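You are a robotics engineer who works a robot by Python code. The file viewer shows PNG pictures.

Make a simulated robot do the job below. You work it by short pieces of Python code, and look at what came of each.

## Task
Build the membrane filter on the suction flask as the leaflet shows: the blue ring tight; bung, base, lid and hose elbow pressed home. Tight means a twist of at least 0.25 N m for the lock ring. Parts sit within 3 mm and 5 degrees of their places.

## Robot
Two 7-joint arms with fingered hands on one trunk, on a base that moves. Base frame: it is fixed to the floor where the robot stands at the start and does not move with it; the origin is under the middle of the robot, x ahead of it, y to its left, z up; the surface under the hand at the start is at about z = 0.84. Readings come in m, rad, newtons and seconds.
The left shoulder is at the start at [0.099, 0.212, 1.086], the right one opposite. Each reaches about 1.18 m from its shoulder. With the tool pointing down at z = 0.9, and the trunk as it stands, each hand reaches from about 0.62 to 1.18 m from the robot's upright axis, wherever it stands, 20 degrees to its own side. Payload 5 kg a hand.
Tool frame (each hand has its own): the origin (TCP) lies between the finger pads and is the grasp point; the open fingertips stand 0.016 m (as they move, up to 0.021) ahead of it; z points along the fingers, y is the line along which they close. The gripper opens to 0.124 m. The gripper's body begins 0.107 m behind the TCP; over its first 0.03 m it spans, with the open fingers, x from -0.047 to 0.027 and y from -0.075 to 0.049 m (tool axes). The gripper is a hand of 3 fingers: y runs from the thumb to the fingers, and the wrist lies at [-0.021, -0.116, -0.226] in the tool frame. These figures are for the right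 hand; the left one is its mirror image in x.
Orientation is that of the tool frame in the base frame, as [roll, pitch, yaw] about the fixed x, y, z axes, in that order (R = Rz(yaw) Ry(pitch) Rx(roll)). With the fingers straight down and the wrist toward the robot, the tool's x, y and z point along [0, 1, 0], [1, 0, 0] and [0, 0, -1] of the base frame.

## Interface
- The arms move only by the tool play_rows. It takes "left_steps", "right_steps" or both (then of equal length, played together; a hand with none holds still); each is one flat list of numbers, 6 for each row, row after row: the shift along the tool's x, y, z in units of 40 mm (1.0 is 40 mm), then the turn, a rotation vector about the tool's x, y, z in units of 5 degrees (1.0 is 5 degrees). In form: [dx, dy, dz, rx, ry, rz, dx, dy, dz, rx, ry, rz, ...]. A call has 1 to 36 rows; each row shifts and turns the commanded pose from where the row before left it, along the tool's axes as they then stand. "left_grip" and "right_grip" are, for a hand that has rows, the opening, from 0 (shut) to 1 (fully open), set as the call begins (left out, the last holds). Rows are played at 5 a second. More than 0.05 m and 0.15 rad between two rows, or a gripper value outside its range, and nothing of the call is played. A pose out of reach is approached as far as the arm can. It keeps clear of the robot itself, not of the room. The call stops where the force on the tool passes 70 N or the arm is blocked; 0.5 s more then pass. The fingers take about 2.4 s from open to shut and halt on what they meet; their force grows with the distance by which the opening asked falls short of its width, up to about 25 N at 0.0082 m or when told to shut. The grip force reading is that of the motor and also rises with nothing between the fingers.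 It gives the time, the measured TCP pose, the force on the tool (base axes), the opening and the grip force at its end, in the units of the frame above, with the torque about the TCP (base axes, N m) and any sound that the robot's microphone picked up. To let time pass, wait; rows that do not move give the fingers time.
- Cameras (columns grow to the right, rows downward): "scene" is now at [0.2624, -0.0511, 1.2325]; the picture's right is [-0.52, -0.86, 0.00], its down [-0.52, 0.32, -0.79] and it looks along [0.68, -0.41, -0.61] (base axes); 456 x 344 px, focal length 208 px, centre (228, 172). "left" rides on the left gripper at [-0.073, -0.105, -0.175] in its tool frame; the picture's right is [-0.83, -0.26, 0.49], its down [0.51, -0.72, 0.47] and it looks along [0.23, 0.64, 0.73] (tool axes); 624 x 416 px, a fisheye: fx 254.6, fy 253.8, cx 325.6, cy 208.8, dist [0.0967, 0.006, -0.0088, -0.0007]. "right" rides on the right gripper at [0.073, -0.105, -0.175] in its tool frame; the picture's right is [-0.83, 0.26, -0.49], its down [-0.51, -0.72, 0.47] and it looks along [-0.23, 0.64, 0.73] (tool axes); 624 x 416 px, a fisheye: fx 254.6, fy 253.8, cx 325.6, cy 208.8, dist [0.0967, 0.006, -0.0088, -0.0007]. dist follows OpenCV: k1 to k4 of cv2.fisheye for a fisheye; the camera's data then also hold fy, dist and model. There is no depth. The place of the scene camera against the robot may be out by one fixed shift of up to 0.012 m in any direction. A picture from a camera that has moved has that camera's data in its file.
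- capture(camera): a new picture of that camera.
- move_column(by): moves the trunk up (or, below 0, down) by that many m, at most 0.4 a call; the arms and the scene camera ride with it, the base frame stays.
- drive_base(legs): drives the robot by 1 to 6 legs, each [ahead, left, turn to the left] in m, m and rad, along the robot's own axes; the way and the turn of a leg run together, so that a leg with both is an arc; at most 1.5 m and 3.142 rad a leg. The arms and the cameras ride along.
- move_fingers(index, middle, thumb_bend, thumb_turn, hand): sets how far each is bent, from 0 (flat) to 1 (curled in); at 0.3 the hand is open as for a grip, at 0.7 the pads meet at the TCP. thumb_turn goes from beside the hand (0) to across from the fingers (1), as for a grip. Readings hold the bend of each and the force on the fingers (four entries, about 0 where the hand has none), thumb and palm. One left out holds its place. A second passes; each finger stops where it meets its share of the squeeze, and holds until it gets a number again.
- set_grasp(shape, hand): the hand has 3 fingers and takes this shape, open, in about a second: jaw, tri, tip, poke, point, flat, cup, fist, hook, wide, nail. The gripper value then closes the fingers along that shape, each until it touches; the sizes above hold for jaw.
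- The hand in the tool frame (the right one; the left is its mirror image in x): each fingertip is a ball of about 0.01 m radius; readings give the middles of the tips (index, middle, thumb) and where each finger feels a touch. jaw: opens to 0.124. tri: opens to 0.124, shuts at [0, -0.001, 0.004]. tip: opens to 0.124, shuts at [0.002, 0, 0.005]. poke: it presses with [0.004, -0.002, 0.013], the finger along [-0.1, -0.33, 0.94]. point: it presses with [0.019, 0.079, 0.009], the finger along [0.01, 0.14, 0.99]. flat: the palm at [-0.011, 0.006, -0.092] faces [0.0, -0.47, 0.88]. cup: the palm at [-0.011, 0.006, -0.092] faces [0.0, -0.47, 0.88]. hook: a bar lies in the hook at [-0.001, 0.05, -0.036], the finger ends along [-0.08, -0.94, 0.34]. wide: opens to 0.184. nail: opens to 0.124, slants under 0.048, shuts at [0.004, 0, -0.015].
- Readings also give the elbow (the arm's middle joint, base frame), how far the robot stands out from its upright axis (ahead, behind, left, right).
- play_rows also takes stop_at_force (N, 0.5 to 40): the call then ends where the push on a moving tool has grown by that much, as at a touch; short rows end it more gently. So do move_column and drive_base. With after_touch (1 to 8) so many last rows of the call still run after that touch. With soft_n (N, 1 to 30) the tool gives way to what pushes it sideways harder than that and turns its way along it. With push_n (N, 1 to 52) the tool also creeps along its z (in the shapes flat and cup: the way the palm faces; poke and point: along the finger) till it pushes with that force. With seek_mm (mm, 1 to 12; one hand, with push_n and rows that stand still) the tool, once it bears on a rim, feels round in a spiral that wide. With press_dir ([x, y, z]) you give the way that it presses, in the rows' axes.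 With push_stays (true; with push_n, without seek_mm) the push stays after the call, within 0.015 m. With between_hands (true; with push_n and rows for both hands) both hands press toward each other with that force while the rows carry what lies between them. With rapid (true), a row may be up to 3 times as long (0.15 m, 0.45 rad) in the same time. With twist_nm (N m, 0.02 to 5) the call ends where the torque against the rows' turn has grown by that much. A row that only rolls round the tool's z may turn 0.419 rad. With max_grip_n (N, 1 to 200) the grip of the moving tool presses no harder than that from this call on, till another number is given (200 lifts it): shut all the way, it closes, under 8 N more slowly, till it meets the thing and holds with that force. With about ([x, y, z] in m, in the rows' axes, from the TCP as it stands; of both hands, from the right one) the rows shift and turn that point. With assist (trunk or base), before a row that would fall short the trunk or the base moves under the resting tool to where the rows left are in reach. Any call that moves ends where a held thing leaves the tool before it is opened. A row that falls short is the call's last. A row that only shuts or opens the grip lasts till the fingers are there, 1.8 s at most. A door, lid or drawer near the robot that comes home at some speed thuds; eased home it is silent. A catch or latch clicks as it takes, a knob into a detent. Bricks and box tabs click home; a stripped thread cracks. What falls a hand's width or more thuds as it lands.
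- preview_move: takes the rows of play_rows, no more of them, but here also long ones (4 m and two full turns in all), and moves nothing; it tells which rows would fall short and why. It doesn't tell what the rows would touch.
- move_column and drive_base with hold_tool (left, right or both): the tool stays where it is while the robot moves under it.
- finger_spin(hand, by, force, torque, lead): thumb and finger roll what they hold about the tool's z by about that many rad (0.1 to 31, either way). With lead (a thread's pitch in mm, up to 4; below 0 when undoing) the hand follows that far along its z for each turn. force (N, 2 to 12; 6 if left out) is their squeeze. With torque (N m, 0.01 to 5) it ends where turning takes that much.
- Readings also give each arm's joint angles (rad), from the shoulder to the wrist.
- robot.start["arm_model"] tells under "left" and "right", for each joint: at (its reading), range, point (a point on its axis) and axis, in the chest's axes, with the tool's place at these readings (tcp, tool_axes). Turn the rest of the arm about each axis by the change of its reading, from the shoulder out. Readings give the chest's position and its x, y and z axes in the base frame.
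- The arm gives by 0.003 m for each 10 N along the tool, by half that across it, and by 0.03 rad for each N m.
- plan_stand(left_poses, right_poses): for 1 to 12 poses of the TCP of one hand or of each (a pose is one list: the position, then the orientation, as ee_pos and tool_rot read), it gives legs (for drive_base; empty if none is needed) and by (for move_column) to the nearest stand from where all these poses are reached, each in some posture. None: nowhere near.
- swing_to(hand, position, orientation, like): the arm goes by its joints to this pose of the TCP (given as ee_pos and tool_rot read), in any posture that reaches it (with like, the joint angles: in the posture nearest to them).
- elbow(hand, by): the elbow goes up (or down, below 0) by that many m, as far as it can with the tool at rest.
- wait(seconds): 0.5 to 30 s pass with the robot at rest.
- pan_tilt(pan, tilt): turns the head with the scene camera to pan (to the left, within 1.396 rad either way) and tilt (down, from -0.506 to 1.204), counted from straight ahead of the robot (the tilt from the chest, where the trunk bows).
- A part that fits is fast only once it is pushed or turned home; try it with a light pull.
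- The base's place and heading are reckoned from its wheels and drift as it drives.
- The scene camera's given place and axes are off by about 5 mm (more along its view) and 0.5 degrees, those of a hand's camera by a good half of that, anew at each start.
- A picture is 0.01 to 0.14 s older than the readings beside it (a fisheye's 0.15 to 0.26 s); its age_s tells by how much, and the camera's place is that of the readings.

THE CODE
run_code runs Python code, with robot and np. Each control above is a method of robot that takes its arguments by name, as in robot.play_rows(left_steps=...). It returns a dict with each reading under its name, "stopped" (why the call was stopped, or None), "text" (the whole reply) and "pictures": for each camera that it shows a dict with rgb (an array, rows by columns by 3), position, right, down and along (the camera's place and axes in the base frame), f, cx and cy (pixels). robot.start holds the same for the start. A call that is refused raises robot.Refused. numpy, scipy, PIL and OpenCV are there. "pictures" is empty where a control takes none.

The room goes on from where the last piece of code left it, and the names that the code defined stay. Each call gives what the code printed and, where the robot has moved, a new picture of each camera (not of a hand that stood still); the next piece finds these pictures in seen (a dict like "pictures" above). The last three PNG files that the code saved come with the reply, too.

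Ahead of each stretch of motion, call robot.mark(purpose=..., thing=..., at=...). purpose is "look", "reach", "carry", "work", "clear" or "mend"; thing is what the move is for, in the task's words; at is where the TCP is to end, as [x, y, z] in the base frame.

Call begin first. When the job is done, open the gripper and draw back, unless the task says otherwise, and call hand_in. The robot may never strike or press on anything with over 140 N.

Request:
begin()

```text
The code runs in /workdir/runs/start0.
time_s: 0.0
left_ee_pos: [0.7908, 0.0847, 1.1624]
left_tool_rot: [3.141, 0.0, 1.572]
left_ft_force: [-1.2, -0.2, -0.2]
left_ft_torque: [-0.02, 0.01, 0.02]
left_gripper_width: 0.1234
left_grasp_force: 0.0
left_shape: jaw
left_bend: [0.3, 0.3, 0.3, 0.97]
left_finger forces: [0.1, 0.0, 0.0, 0.0, 0.1, 0.0]
left_fingertips: [[-0.0088, 0.0709, 0.0038], [0.0156, 0.0713, 0.0049], [-0.0012, -0.0722, 0.0015]]
left_joint angles: [2.124, 0.44, -0.764, 1.709, 0.923, -2.011, 0.848]
left_elbow: [0.5419, 0.3933, 1.0782]
right_ee_pos: [0.5684, -0.4588, 1.1969]
right_tool_rot: [3.141, -0.003, 1.572]
right_ft_force: [-0.5, 0.3, 0.5]
right_ft_torque: [-0.06, 0.0, -0.01]
right_gripper_width: 0.1237
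right_grasp_force: 0.1
right_shape: jaw
right_bend: [0.3, 0.3, 0.3, 0.97]
right_finger forces: [0.1, 0.1, 0.0, 0.0, 0.1, 0.0]
right_fingertips: [[0.0093, 0.0705, 0.0046], [-0.0156, 0.0718, 0.0045], [0.0008, -0.0719, 0.0016]]
right_joint angles: [0.82, 1.817, 0.438, 2.007, 1.758, -1.45, 0.532]
right_elbow: [0.1074, -0.6722, 1.2237]
trunk travel left (down, up): [-0.275, 0.288]
robot x, y, heading: [0.0004, -0.0009, -0.001]
stands out: [0.886, 0.297, 0.487, 0.761]
chest position: [0.0818, -0.0006, 1.0993]
chest axes: [[0.8074, 0.0, -0.59], [0.0, 1.0, 0.0], [0.59, 0.0, 0.8074]]
head pan, tilt: [-0.543, 0.658]
at 0 s; pictures: scene, right, left
```

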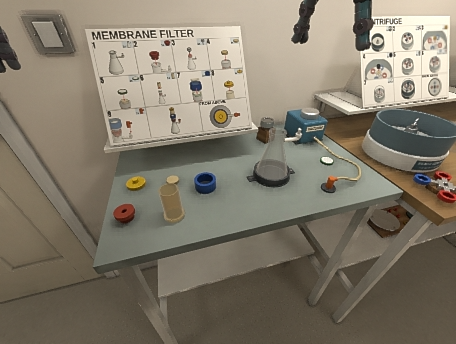

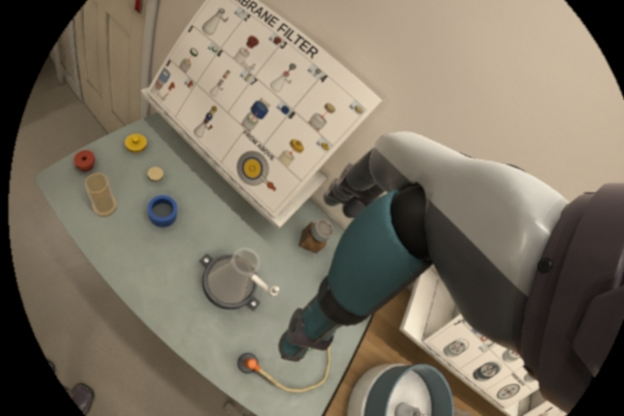

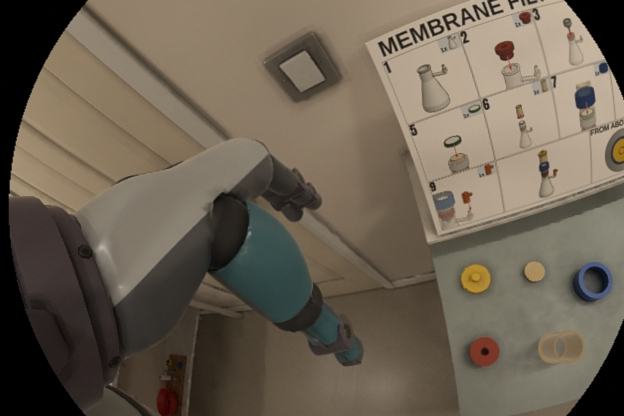

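```python
from PIL import Image
import cv2, os
S=robot.start
print(S.keys())
P=S['pictures']
for k,v in P.items():
    print(k,{a:(b if a!='rgb' else b.shape) for a,b in v.items()})
def crop(pic,box,s,name):
    im=Image.fromarray(np.asarray(pic['rgb']).astype('uint8')).crop(box)
    im=im.resize((int(im.width*s),int(im.height*s)),Image.LANCZOS); im.save(name); return im
crop(P['scene'],(70,15,270,160),6,'a.png')
crop(P['left'],(360,0,624,250),5,'b.png')
crop(P['right'],(130,0,390,230),5,'c.png')
print(S['arm_model'])
```

```text
dict_keys(['stopped', 'text', 'time_s', 'left_ee_pos', 'left_tool_rot', 'left_ft_force', 'left_ft_torque', 'left_gripper_width', 'left_grasp_force', 'left_shape', 'left_bend', 'left_finger forces', 'left_fingertips', 'left_joint angles', 'left_elbow', 'right_ee_pos', 'right_tool_rot', 'right_ft_force', 'right_ft_torque', 'right_gripper_width', 'right_grasp_force', 'right_shape', 'right_bend', 'right_finger forces', 'right_fingertips', 'right_joint angles', 'right_elbow', 'trunk travel left (down, up)', 'robot x, y, heading', 'stands out', 'chest position', 'chest axes', 'head pan, tilt', 'pictures', 'arm_model'])
scene {'position': array([ 0.2624, -0.0511,  1.2325]), 'right': array([-0.5173, -0.8558,  0.    ]), 'down': array([-0.5235,  0.3164, -0.7911]), 'along': array([ 0.677 , -0.4092, -0.6117]), 'f': 207.8, 'cx': 228.0, 'cy': 172.0, 'age_s': 0.035, 'rgb': (344, 456, 3)}
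right {'position': array([ 0.4621, -0.3854,  1.3727]), 'right': array([ 0.2615, -0.8298,  0.493 ]), 'down': array([-0.7212, -0.5074, -0.4715]), 'along': array([ 0.6414, -0.2323, -0.7313]), 'f': 254.6, 'cx': 325.6, 'cy': 208.8, 'fy': 253.8, 'dist': array([ 0.0967,  0.006 , -0.0088, -0.0007]), 'model': 'fisheye', 'age_s': 0.23, 'rgb': (416, 624, 3)}
left {'position': array([0.6855, 0.0122, 1.3373]), 'right': array([-0.2616, -0.8304, -0.492 ]), 'down': array([-0.7212,  0.507 , -0.4722]), 'along': array([ 0.6415,  0.2312, -0.7315]), 'f': 254.6, 'cx': 325.6, 'cy': 208.8, 'fy': 253.8, 'dist': array([ 0.0967,  0.006 , -0.0088, -0.0007]), 'model': 'fisheye', 'age_s': 0.171, 'rgb': (416, 624, 3)}
{'left': {'at': [2.12424, 0.44052, -0.76393, 1.70903, 0.92415, -2.0101, 0.84753], 'range': [[-1.15192, 2.96706], [-0.40143, 2.56563], [-2.56563, 2.56563], [0.03491, 2.51327], [-2.86234, 2.86234], [-2.00713, 2.00713], [-3.00197, 3.00197]], 'point': [[0.02, 0.1279, 0.0], [0.02, 0.2117, 0.0], [0.1304, 0.2729, 0.0682], [0.3835, 0.3933, 0.255], [0.3773, 0.3095, 0.3742], [0.3072, 0.1057, 0.5834], [0.3598, 0.1057, 0.5674]], 'axis': [[0.0, -1.0, 0.0], [-0.5256, 0.0, 0.8508], [-0.7695, -0.4264, -0.4754], [0.6255, -0.6532, -0.4266], [0.2334, 0.6785, -0.6965], [-0.2172, -0.6618, -0.7175], [-0.9571, 0.0, 0.2897]], 'slides': [False, False, False, False, False, False, False], 'tcp': [0.5337, 0.0844, 0.4696], 'tool_axes': [[0.0, 1.0, 0.0], [0.8074, 0.0, 0.59], [0.59, 0.0, -0.8074]]}, 'right': {'at': [0.81978, 1.81619, 0.4372, 2.00678, 1.7572, -1.45019, 0.53198], 'range': [[-1.15192, 2.96706], [-0.40143, 2.56563], [-2.56563, 2.56563], [0.03491, 2.51327], [-2.86234, 2.86234], [-2.00713, 2.00713], [-3.00197, 3.00197]], 'point': [[0.02, -0.128, 0.0], [0.02, -0.2117, 0.0], [-0.0055, -0.351, 0.0238], [-0.0536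, -0.6721, 0.1132], [-0.0032, -0.631, 0.2437], [0.1059, -0.48, 0.4792], [0.1585, -0.48, 0.4633]], 'axis': [[0.0, -1.0, 0.0], [-0.6824, 0.0, -0.731], [-0.1776, -0.97, 0.1658], [-0.9313, 0.2201, 0.2901], [0.3632, 0.503, 0.7843], [0.1464, -0.8621, 0.4851], [0.9572, -0.0004, -0.2896]], 'slides': [False, False, False, False, False, False, False], 'tcp': [0.3324, -0.4587, 0.3655], 'tool_axes': [[0.0005, 1.0, 0.0004], [0.8073, -0.0007, 0.5902], [0.5902, 0.0001, -0.8073]]}}
at 0 s; pictures: a.png, b.png, c.png
```

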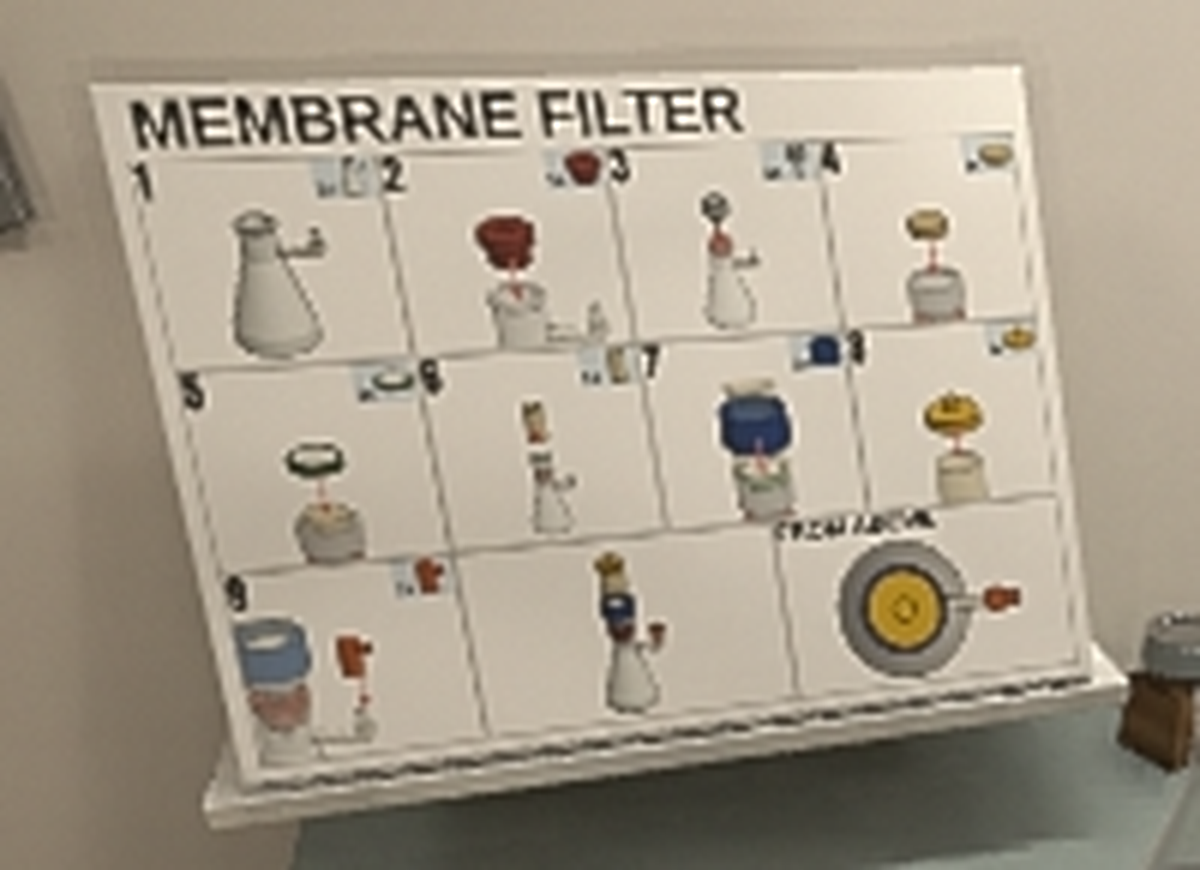

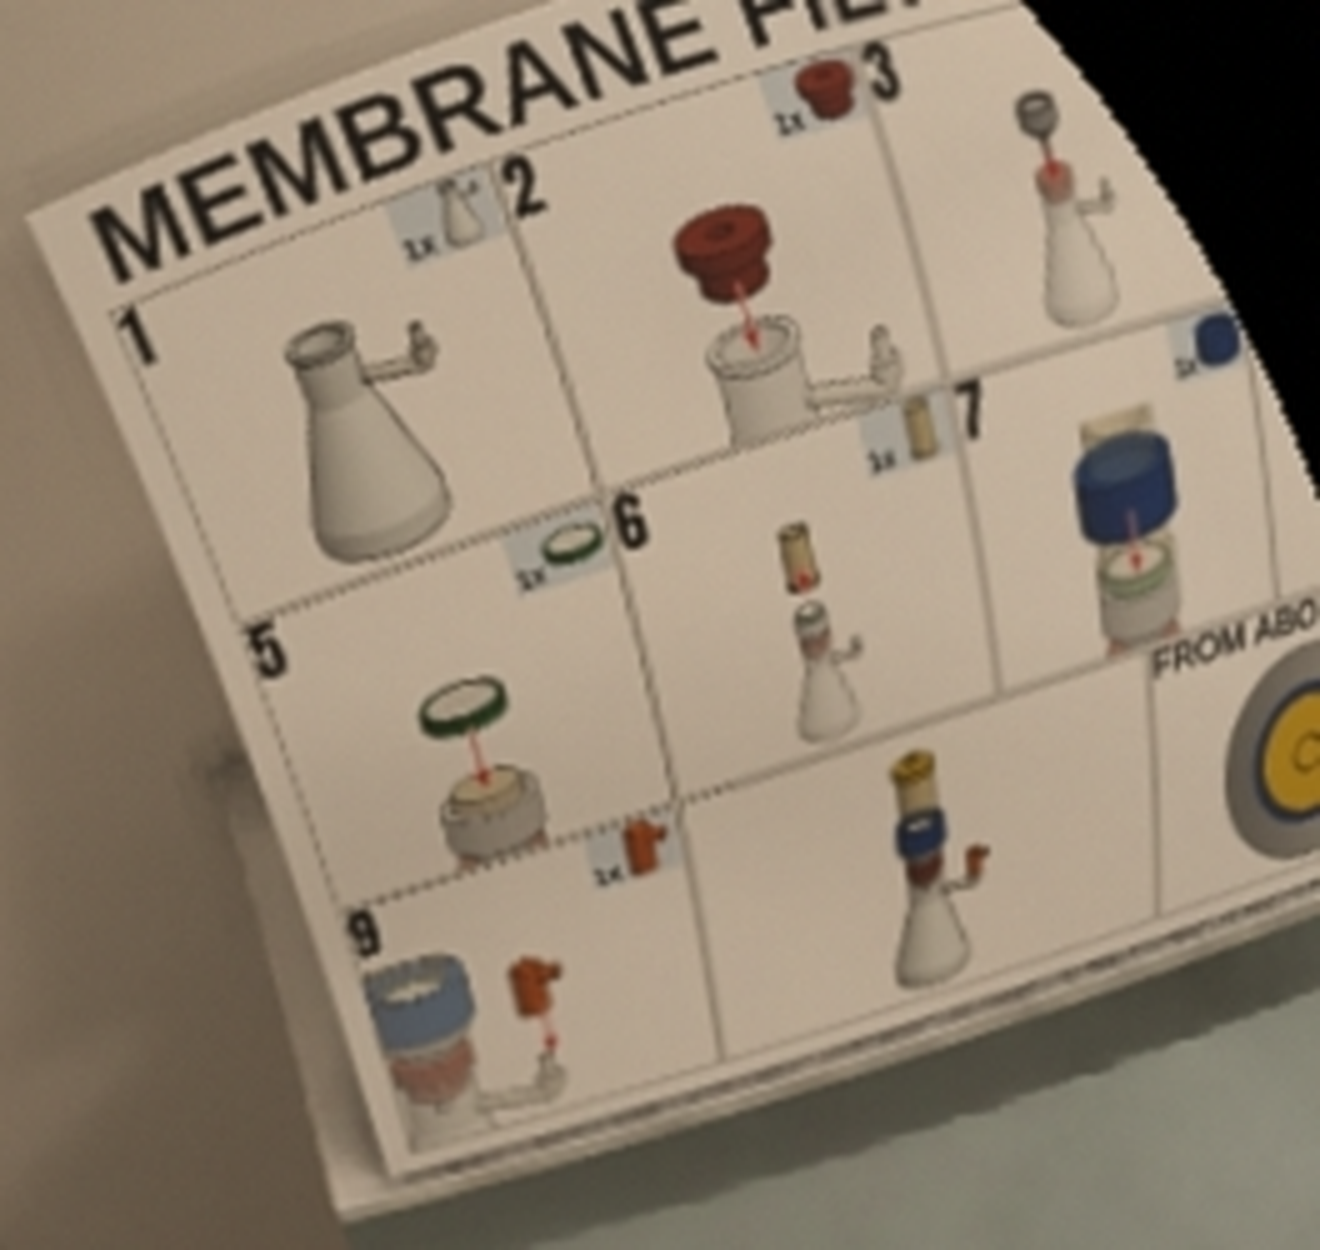

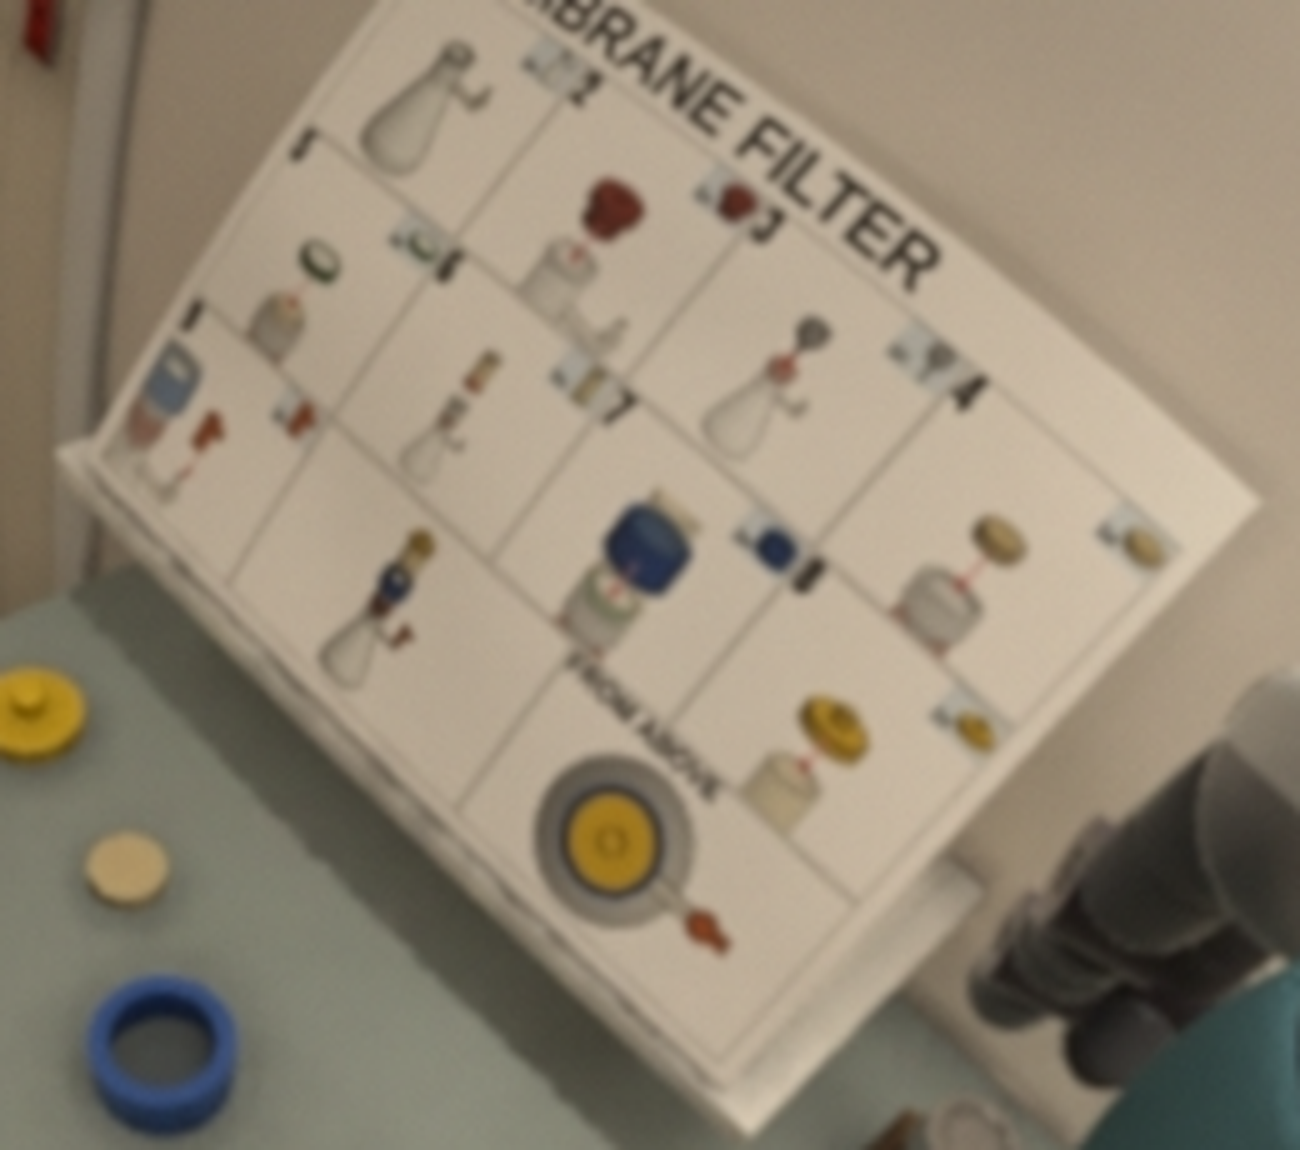

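```python
crop(P['scene'],(90,95,410,245),4.5,'a.png')
crop(P['left'],(440,240,624,390),7,'b.png')
crop(P['right'],(170,200,370,410),6,'c.png')
```

```text
at 0 s; pictures: a.png, b.png, c.png
```

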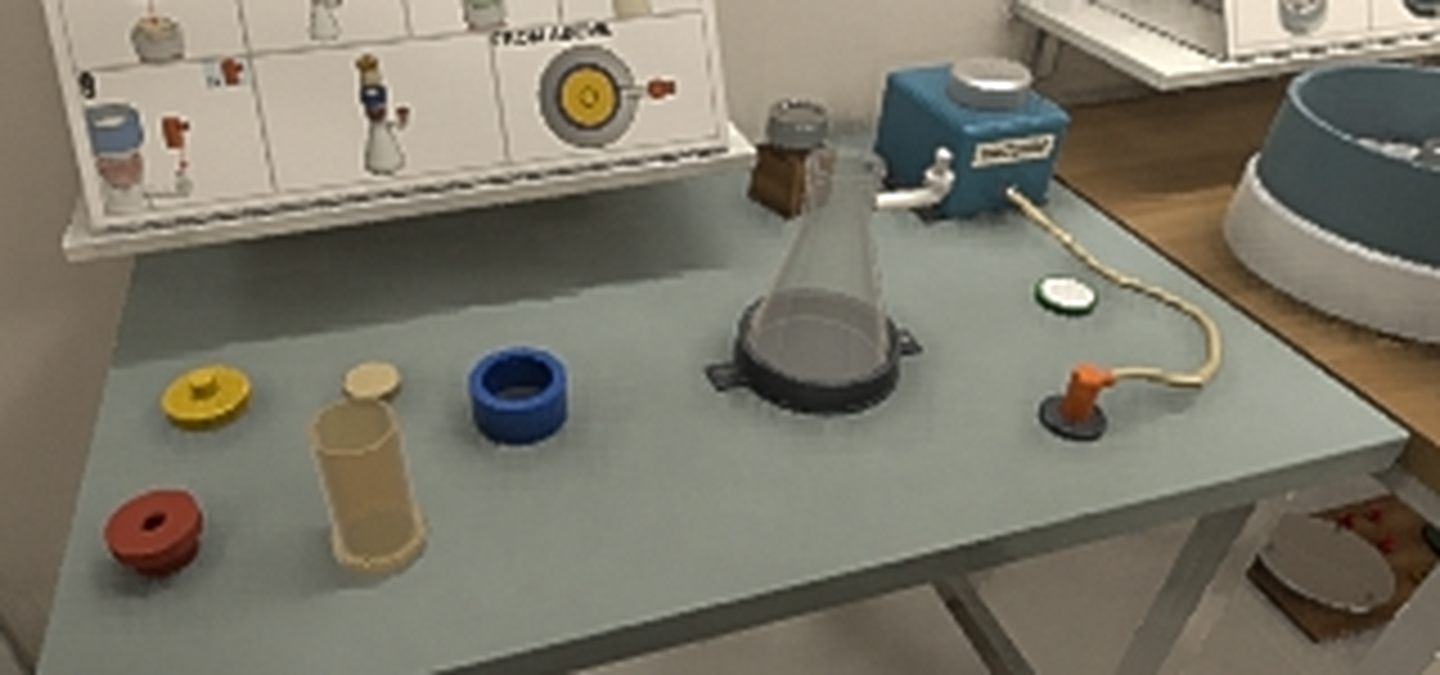

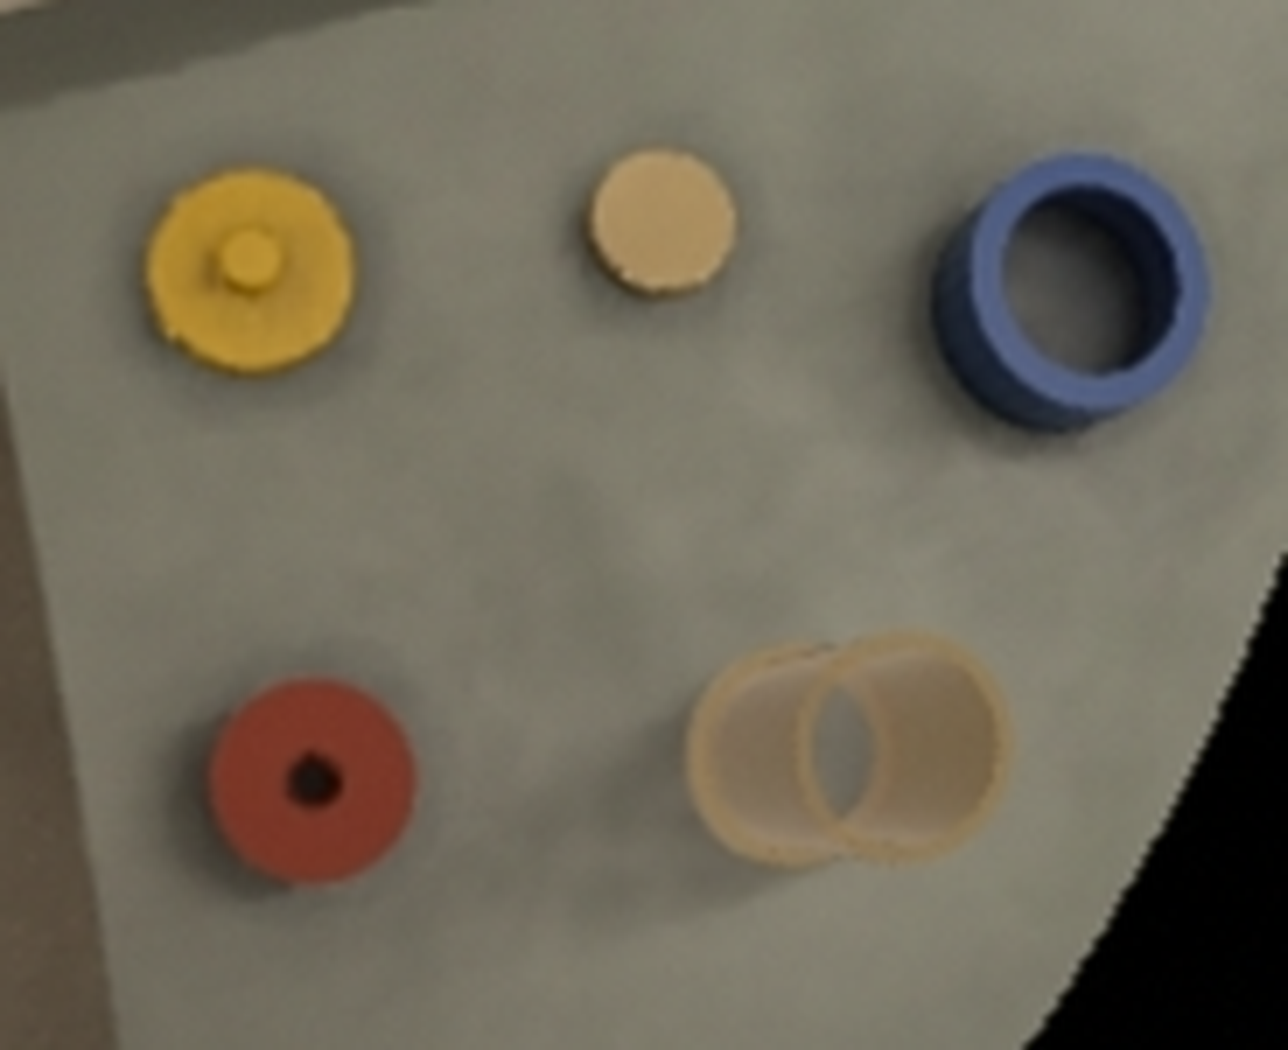

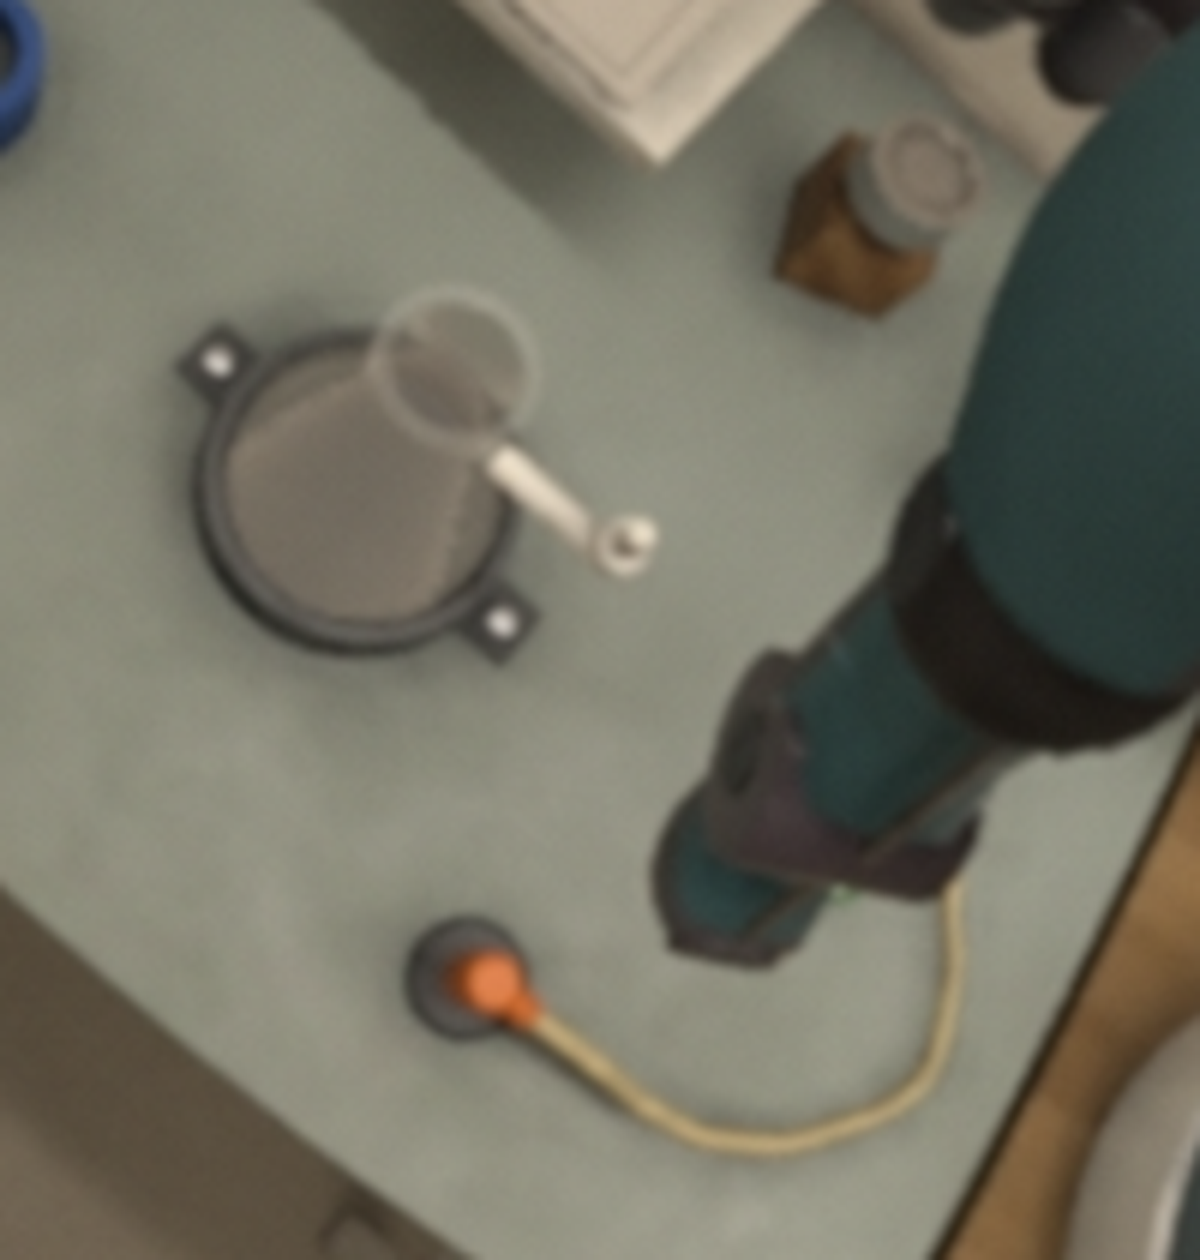

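```python
from scipy.spatial.transform import Rotation as Rot
from scipy.optimize import least_squares
from PIL import ImageDraw
np.set_printoptions(precision=4,suppress=True,linewidth=160)
def camR(p):
    M=np.stack([p['right'],p['down'],p['along']],1).astype(float)
    u,s,vt=np.linalg.svd(M); return u@vt
def ray(p,u,v):
    R=camR(p)
    if p.get('model')=='fisheye':
        x=(u-p['cx'])/p['f']; y=(v-p['cy'])/p['fy']; td=np.hypot(x,y); k=p['dist']; t=td
        for _ in range(20):
            f=t*(1+k[0]*t**2+k[1]*t**4+k[2]*t**6+k[3]*t**8)-td
            t-=f/(1+3*k[0]*t**2+5*k[1]*t**4+7*k[2]*t**6+9*k[3]*t**8)
        d=np.array([np.sin(t)*x/td,np.sin(t)*y/td,np.cos(t)])
    else:
        d=np.array([(u-p['cx'])/p['f'],(v-p['cy'])/p['f'],1.]); d/=np.linalg.norm(d)
    return np.array(p['position'],float),R@d
def proj(p,X):
    X=np.asarray(X,float); c=(X-p['position'])@camR(p)
    if p.get('model')=='fisheye':
        r=np.hypot(c[...,0],c[...,1]); t=np.arctan2(r,c[...,2]); k=p['dist']
        td=t*(1+k[0]*t**2+k[1]*t**4+k[2]*t**6+k[3]*t**8)
        return np.stack([p['cx']+p['f']*td*c[...,0]/r,p['cy']+p['fy']*td*c[...,1]/r],-1)
    return np.stack([p['cx']+p['f']*c[...,0]/c[...,2],p['cy']+p['f']*c[...,1]/c[...,2]],-1)
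def onz(p,u,v,z):
    o,d=ray(p,u,v); return o+d*(z-o[2])/d[2]
def tri(obs):
    A=np.zeros((3,3));b=np.zeros(3);rs=[]
    for p,u,v in obs:
        o,d=ray(p,u,v); M=np.eye(3)-np.outer(d,d); A+=M;b+=M@o; rs.append((o,M))
    X=np.linalg.solve(A,b); return X,[round(float(np.linalg.norm(M@(X-o)))*1000,1) for o,M in rs]
def cap(cam,n=4):
    ps=[]
    for i in range(n):
        r=robot.capture(camera=cam); ps.append(r['pictures'][cam])
    p=dict(ps[-1]); p['rgb']=np.mean([q['rgb'].astype(float) for q in ps],0).round().astype('uint8'); return p
sc=lambda x,y:(P['scene'],90+x/4.5-.5,95+y/4.5-.5)
lf=lambda x,y:(P['left'],440+x/7-.5,240+y/7-.5)
rt=lambda x,y:(P['right'],170+x/6-.5,200+y/6-.5)
print('bung top',tri([sc(154,521),lf(314,780),(P['right'],84,158)]))
print('lid knob',tri([sc(203,380),lf(250,257),(P['right'],135.3,139)]))
print('disc',tri([sc(372,380),lf(663,220),(P['right'],155,173)]))
print('ring',tri([sc(518,375),lf(1090,280),(P['right'],162,208)]))
print('funnel top',tri([sc(354,425),lf(905,745),(P['right'],96,182)]))
print('flask top',tri([sc(846,165),rt(452,365)]))
print('nipple',tri([sc(944,155),rt(640,535)]))
print('elbow',tri([sc(1086,372),rt(492,980)]))
print('base',tri([sc(798,112),rt(926,175)]))
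print('screw R',tri([sc(908,345),rt(502,622)]))
print('screw L',tri([sc(723,375),rt(217,360)]))
print('membrane',onz(*sc(1066,293),0.846))
for q in [(1410,436),(1055,175),(135,255),(420,675),(40,675)]: print(q,onz(*sc(*q),0.84))
```

```text
bung top (array([ 0.6706, -0.0073,  0.8682]), [6.4, 3.0, 3.9])
lid knob (array([ 0.7868, -0.0541,  0.8607]), [5.9, 2.7, 3.9])
disc (array([ 0.7437, -0.1482,  0.8509]), [4.9, 1.9, 3.4])
ring (array([ 0.6732, -0.2202,  0.8721]), [3.9, 2.3, 2.0])
funnel top (array([ 0.621 , -0.1087,  0.9263]), [5.4, 2.2, 3.8])
flask top (array([ 0.6167, -0.4124,  0.9882]), [2.2, 2.2])
nipple (array([ 0.6011, -0.4772,  0.984 ]), [1.2, 1.2])
elbow (array([ 0.4887, -0.5094,  0.8819]), [0.3, 0.3])
base (array([ 0.8019, -0.5414,  0.9218]), [0.9, 0.9])
screw R (array([ 0.5981, -0.4776,  0.8446]), [3.4, 3.4])
screw L (array([ 0.6339, -0.3494,  0.847 ]), [2.1, 2.1])
membrane [ 0.5796 -0.6216  0.846 ]
(1410, 436) [ 0.3729 -0.6808  0.84  ]
(1055, 175) [ 0.7147 -0.7801  0.84  ]
(135, 255) [ 0.9993 -0.0467  0.84  ]
(420, 675) [ 0.5307 -0.101   0.84  ]
(40, 675) [0.6236 0.0528 0.84  ]
at 0 s; pictures: none, as the robot has not moved
```

```python
A0={c:cap(c,8) for c in ['scene','left','right']}
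def view(p,center,half,n=900,up=(0,0,1)):
    # virtual pinhole view toward center; half = half-size in m at that distance
    o=np.array(p['position'],float); c=np.array(center,float); a=c-o; D=np.linalg.norm(a); a/=D
    r=np.cross(a,up); r/=np.linalg.norm(r); d=np.cross(a,r)
    g=(np.arange(n)+.5)/n*2-1
    X=c+half*(g[None,:,None]*r+g[:,None,None]*d)
    uv=proj(p,X).astype('float32')
    im=cv2.remap(np.asarray(p['rgb']),uv[...,0],uv[...,1],cv2.INTER_CUBIC)
    q=dict(position=o,right=r,down=d,along=a,f=n/2*D/half,cx=n/2-.5,cy=n/2-.5,rgb=im)
    return q
def save(q,name,gain=1.0):
    im=q['rgb'] if isinstance(q,dict) else q
    Image.fromarray(np.clip(im.astype(float)*gain,0,255).astype('uint8')).save(name)
save(view(A0['left'],(0.93,-0.16,0.96),0.17,1200),'a.png',1.3)
save(view(A0['right'],(0.87,-0.33,1.0),0.25,1200),'b.png',1.2)
save(view(A0['scene'],(0.66,-0.5,0.92),0.19,1200),'c.png',1.2)
```

```text
at 0 s; pictures: a.png, b.png, c.png
```

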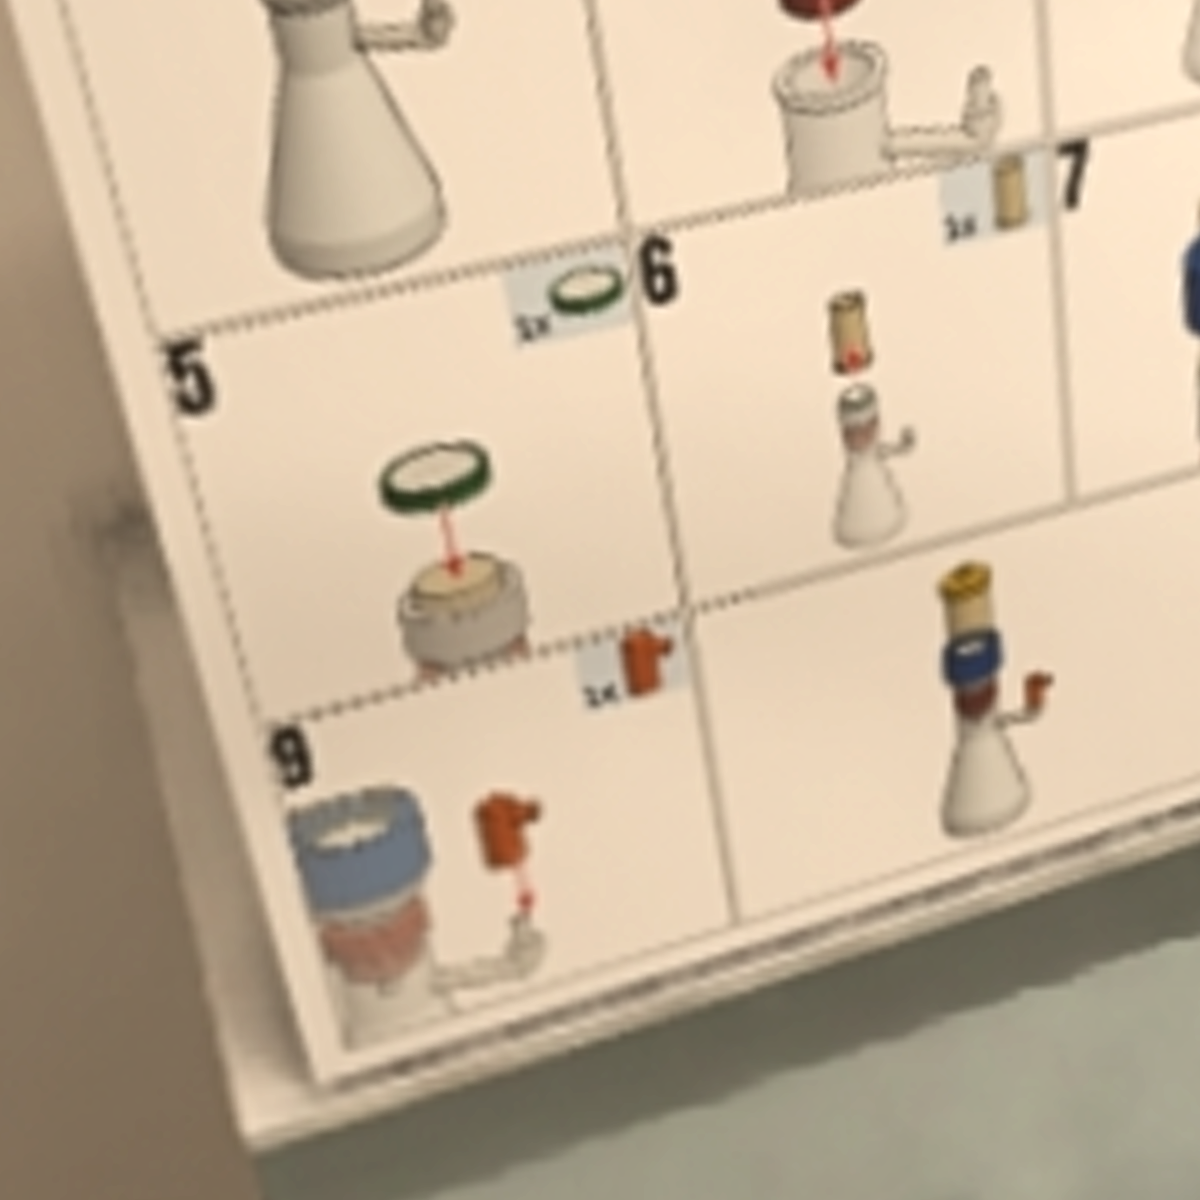

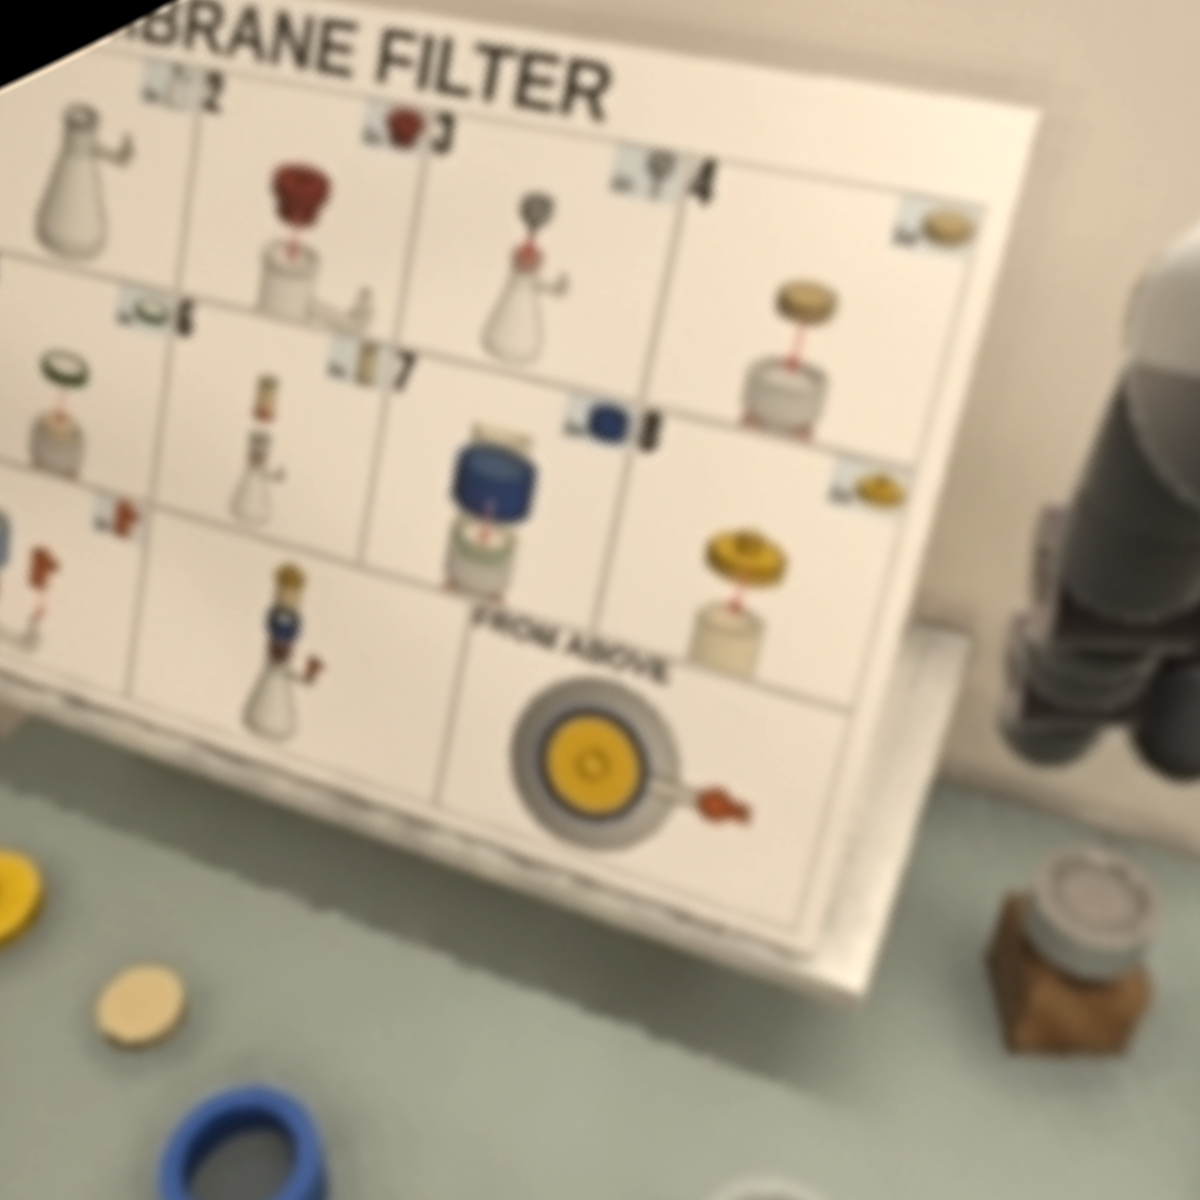

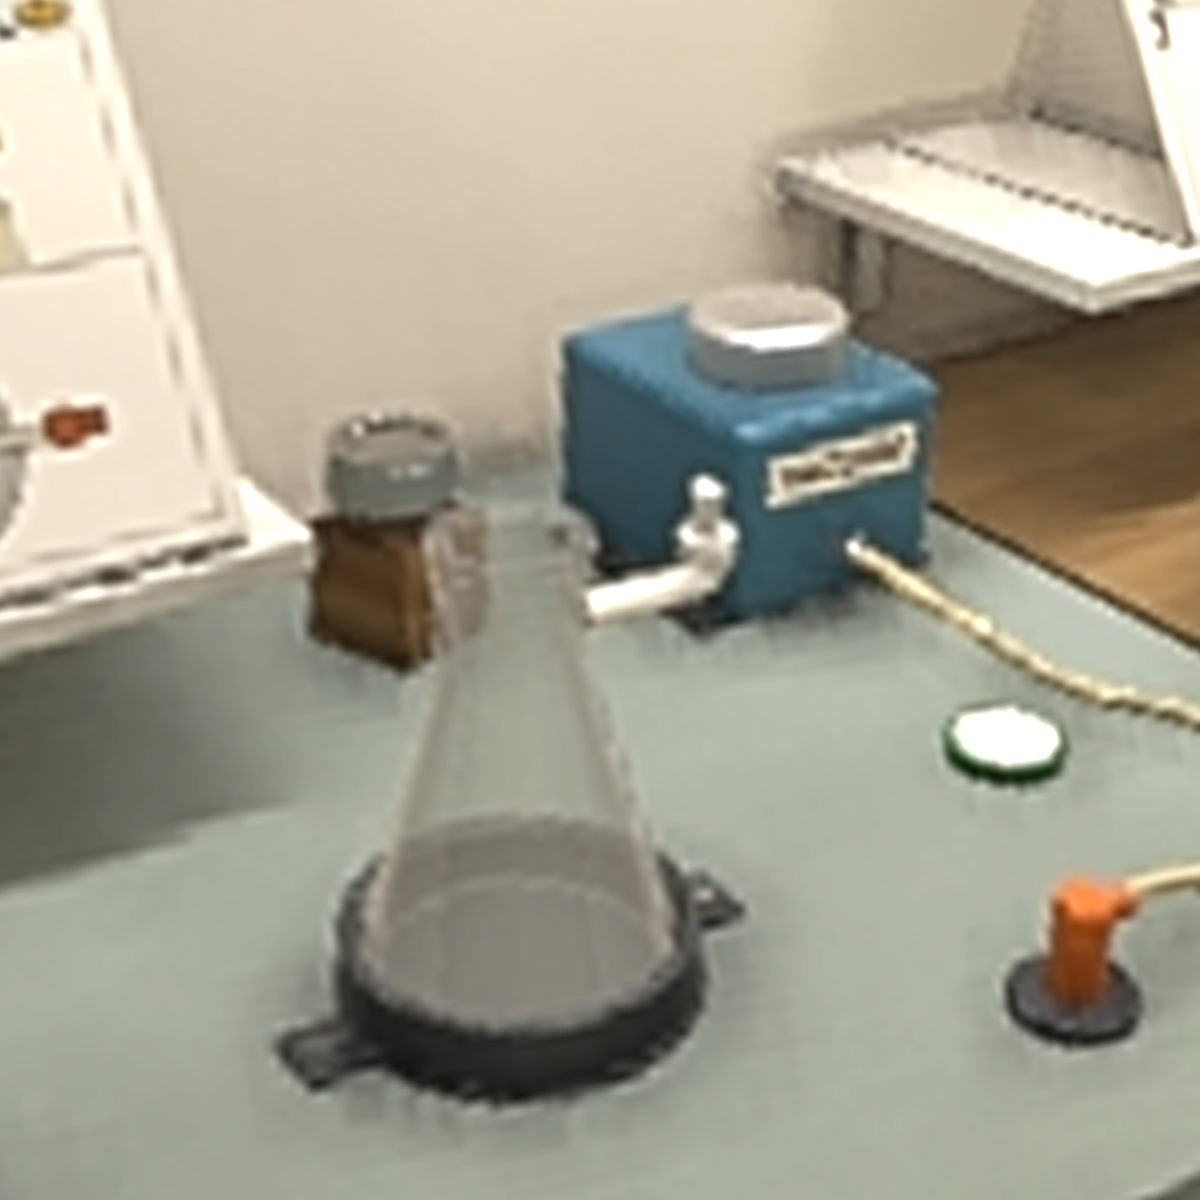

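```python
AM=S['arm_model']
def rotm(ax,a): return Rot.from_rotvec(np.asarray(ax,float)/np.linalg.norm(ax)*a).as_matrix()
def fk(h,q,cp,cA):
    m=AM[h]; R=np.eye(3); t=np.zeros(3); pts=[]
    for i in range(7):
        p=np.array(m['point'][i]); pts.append(R@p+t)
        Ri=rotm(m['axis'][i],q[i]-m['at'][i]); t=t+R@(p-Ri@p); R=R@Ri
    C=np.array(cA).T
    return C@(R@np.array(m['tcp'])+t)+cp, C@R@np.array(m['tool_axes']).T, np.array(pts)@C.T+cp
def Rdown(yaw_deg):
    # fingers straight down, tool y along heading yaw
    a=np.radians(yaw_deg); y=np.array([np.cos(a),np.sin(a),0]); z=np.array([0,0,-1.]); return np.stack([np.cross(y,z),y,z],1)
def ik(h,p,R,cp,cA,q0):
    rg=np.array(AM[h]['range'])
    def f(q):
        a,B,_=fk(h,q,cp,cA); return np.r_[(a-p)*10,Rot.from_matrix(B@R.T).as_rotvec()*2,0.003*(q-q0)]
    s=least_squares(f,np.clip(q0,rg[:,0]+.03,rg[:,1]-.03),bounds=(rg[:,0]+.02,rg[:,1]-.02),max_nfev=40)
    return s.x,np.linalg.norm(s.fun[:6])
cp=np.array(S['chest position']);cA=np.array(S['chest axes'])
for h in ['left','right']:
    a,B,pts=fk(h,S[h+'_joint angles'],cp,cA); print(a,B,pts,sep='\n')
def pose6(p,R): return [float(x) for x in p]+[float(x) for x in Rot.from_matrix(R).as_euler('xyz')]
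L=[pose6((0.67,-0.007,0.86),Rdown(-10)),pose6((0.617,-0.412,1.0),Rdown(-50)),pose6((0.617,-0.412,1.17),Rdown(-50)),pose6((0.787,-0.054,0.86),Rdown(-20))]
Rr=[pose6((0.802,-0.541,0.91),Rdown(-20)),pose6((0.617,-0.412,1.08),Rdown(-10)),pose6((0.58,-0.62,0.85),Rdown(-20)),pose6((0.489,-0.509,0.87),Rdown(-15))]
r=robot.plan_stand(left_poses=L,right_poses=Rr); print(r['text'])
```

```text
[0.7898 0.0837 1.1634]
[[-0.0011  1.     -0.0001]
 [ 1.      0.0011  0.0005]
 [ 0.0005 -0.0001 -1.    ]]
[[0.0979 0.1273 1.0875]
 [0.0979 0.2111 1.0875]
 [0.2274 0.2722 1.0774]
 [0.542  0.3925 1.0788]
 [0.6073 0.3086 1.1787]
 [0.6741 0.1048 1.3889]
 [0.7071 0.1049 1.345 ]]
[ 0.5656 -0.4589  1.1989]
[[ 0.0001  1.      0.0009]
 [ 1.     -0.0001 -0.0002]
 [-0.0002  0.0009 -1.    ]]
[[ 0.0979 -0.1286  1.0875]
 [ 0.0979 -0.2123  1.0875]
 [ 0.0914 -0.3516  1.1219]
 [ 0.1052 -0.6726  1.2227]
 [ 0.2228 -0.6314  1.2984]
 [ 0.4497 -0.4802  1.4243]
 [ 0.4828 -0.4802  1.3804]]
legs: []
by: 0.1
at 0 s; pictures: scene
```

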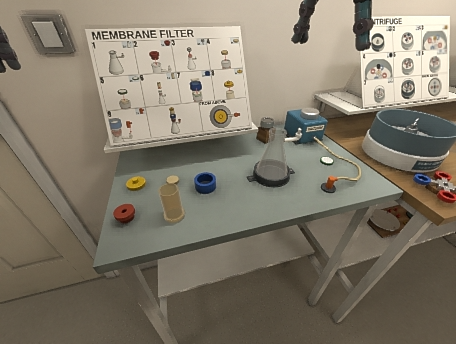

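```python
import time
def stand(turn_deg,dz,dx=0,dy=0):
    Z=rotm([0,0,1],np.radians(turn_deg)); return Z@(cp+[0,0,dz])+[dx,dy,0],(Z@cA.T).T
def yawrange(h,p,st,y0):
    c,A=st; q0=np.array(S[h+'_joint angles']); ok=[]
    qc,e=ik(h,np.array(p),Rdown(y0),c,A,q0)
    for sgn in (1,-1):
        q=qc
        for k in range(0 if sgn>0 else 1,12):
            y=y0+sgn*15*k; q,e=ik(h,np.array(p),Rdown(y),c,A,q)
            if e<0.01: ok.append(y)
            elif ok and k>2: break
    return (min(ok),max(ok),len(ok)) if ok else None
t0=time.time()
for turn,dz in [(0,0.1),(0,0.2),(-25,0.1),(-25,0.2)]:
    st=stand(turn,dz); print('stand',turn,dz)
    for h,n,p,y0 in [('left','bung',(0.67,-0.007,0.86),-30),('left','fl1.03',(0.617,-0.412,1.03),-60),('left','fl1.17',(0.617,-0.412,1.17),-60),('right','fl1.03',(0.617,-0.412,1.03),-15),('right','fl1.17',(0.617,-0.412,1.17),-15),('right','elbow',(0.489,-0.509,0.87),-30)]:
        print('  ',h,n,yawrange(h,p,st,y0))
print(time.time()-t0)
```

```text
stand 0 0.1
   left bung (-195, 75, 19)
   left fl1.03 (-150, 15, 12)
   left fl1.17 (-150, 15, 12)
   right fl1.03 (-135, 150, 20)
   right fl1.17 (-135, 150, 20)
   right elbow (-120, 135, 18)
stand 0 0.2
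   left bung (-195, 75, 19)
   left fl1.03 (-150, 15, 12)
   left fl1.17 (-150, 15, 12)
   right fl1.03 (-120, 150, 19)
   right fl1.17 (-135, 150, 20)
   right elbow (-120, 135, 18)
stand -25 0.1
   left bung (-195, 75, 19)
   left fl1.03 (-225, 90, 22)
   left fl1.17 (-210, 105, 22)
   right fl1.03 (-75, 120, 14)
   right fl1.17 (-60, 105, 12)
   right elbow (-120, 135, 18)
stand -25 0.2
   left bung (-195, 75, 19)
   left fl1.03 (-225, 90, 22)
   left fl1.17 (-225, 90, 22)
   right fl1.03 (-75, 120, 14)
   right fl1.17 (-75, 120, 14)
   right elbow (-120, 135, 18)
58.78087544441223
at 0 s; pictures: none, as the robot has not moved
```

```python
vS=view(A0['scene'],(0.66,-0.5,0.92),0.19,1200); vR=view(A0['right'],(0.87,-0.33,1.0),0.25,1200); vL=view(A0['left'],(0.93,-0.16,0.96),0.17,1200)
sa=lambda x,y:(P['scene'],70+x/6-.5,15+y/6-.5)
U=np.array([np.cos(np.radians(-15)),np.sin(np.radians(-15)),0]);V=np.array([-U[1],U[0],0])
def show(n,r):
    X=r[0] if isinstance(r,tuple) else r
    print(n,X,'u,v',round(X@U,3),round(X@V,3),r[1] if isinstance(r,tuple) else '')
show('ledge R front',tri([(vS,310,535),(vR,862,990)]))
show('ledge R back',tri([(vS,243,480),(vR,965,635)]))
show('ledge L front',tri([sa(205,805),(vL,250,1135)]))
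show('leaflet top R',tri([sa(1022,67),(vR,1040,112)]))
show('leaflet top L',tri([sa(90,84),(P['left'],360+27/5,215/5)]))
show('pump FL bottom',onz(vS,735,620,0.84)); show('pump FR bottom',onz(vS,925,565,0.84)); show('pump BL bottom',onz(vS,565,530,0.84))
show('table back',onz(vS,500,468,0.84))
show('block corner',onz(vS,405,672,0.84)); show('block corner',onz(vS,308,632,0.84))
show('block corner R',onz(vR,1010,1052,0.84)); show('block corner R',onz(vR,1128,1052,0.84))
save(view(A0['left'],(0.70,-0.11,0.87),0.16,1200,up=U),'a.png',1.3)
save(view(A0['right'],(0.70,-0.11,0.87),0.16,1200),'b.png',1.2)
save(view(A0['scene'],(0.70,-0.11,0.87),0.16,1200),'c.png',1.2)
```

```text
ledge R front [ 0.7372 -0.446   0.9382] u,v 0.828 -0.24 [1.9, 1.9]
ledge R back [ 0.901  -0.5113  0.9159] u,v 1.003 -0.261 [43.9, 43.9]
ledge L front [ 0.8613 -0.0099  0.9325] u,v 0.834 0.213 [2.6, 2.6]
leaflet top R [ 0.891  -0.4693  1.2016] u,v 0.982 -0.223 [3.7, 3.7]
leaflet top L [ 1.0176 -0.0716  1.1975] u,v 1.001 0.194 [0.7, 0.7]
pump FL bottom [ 0.7107 -0.637   0.84  ] u,v 0.851 -0.431 
pump FR bottom [ 0.6821 -0.7264  0.84  ] u,v 0.847 -0.525 
pump BL bottom [ 0.815 -0.653  0.84 ] u,v 0.956 -0.42 
table back [ 0.8805 -0.6812  0.84  ] u,v 1.027 -0.43 
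block corner [ 0.7773 -0.5229  0.84  ] u,v 0.886 -0.304 
block corner [ 0.8281 -0.5199  0.84  ] u,v 0.934 -0.288 
block corner R [ 0.7797 -0.5217  0.84  ] u,v 0.888 -0.302 
block corner R [ 0.7866 -0.5723  0.84  ] u,v 0.908 -0.349
at 0 s; pictures: a.png, b.png, c.png
```

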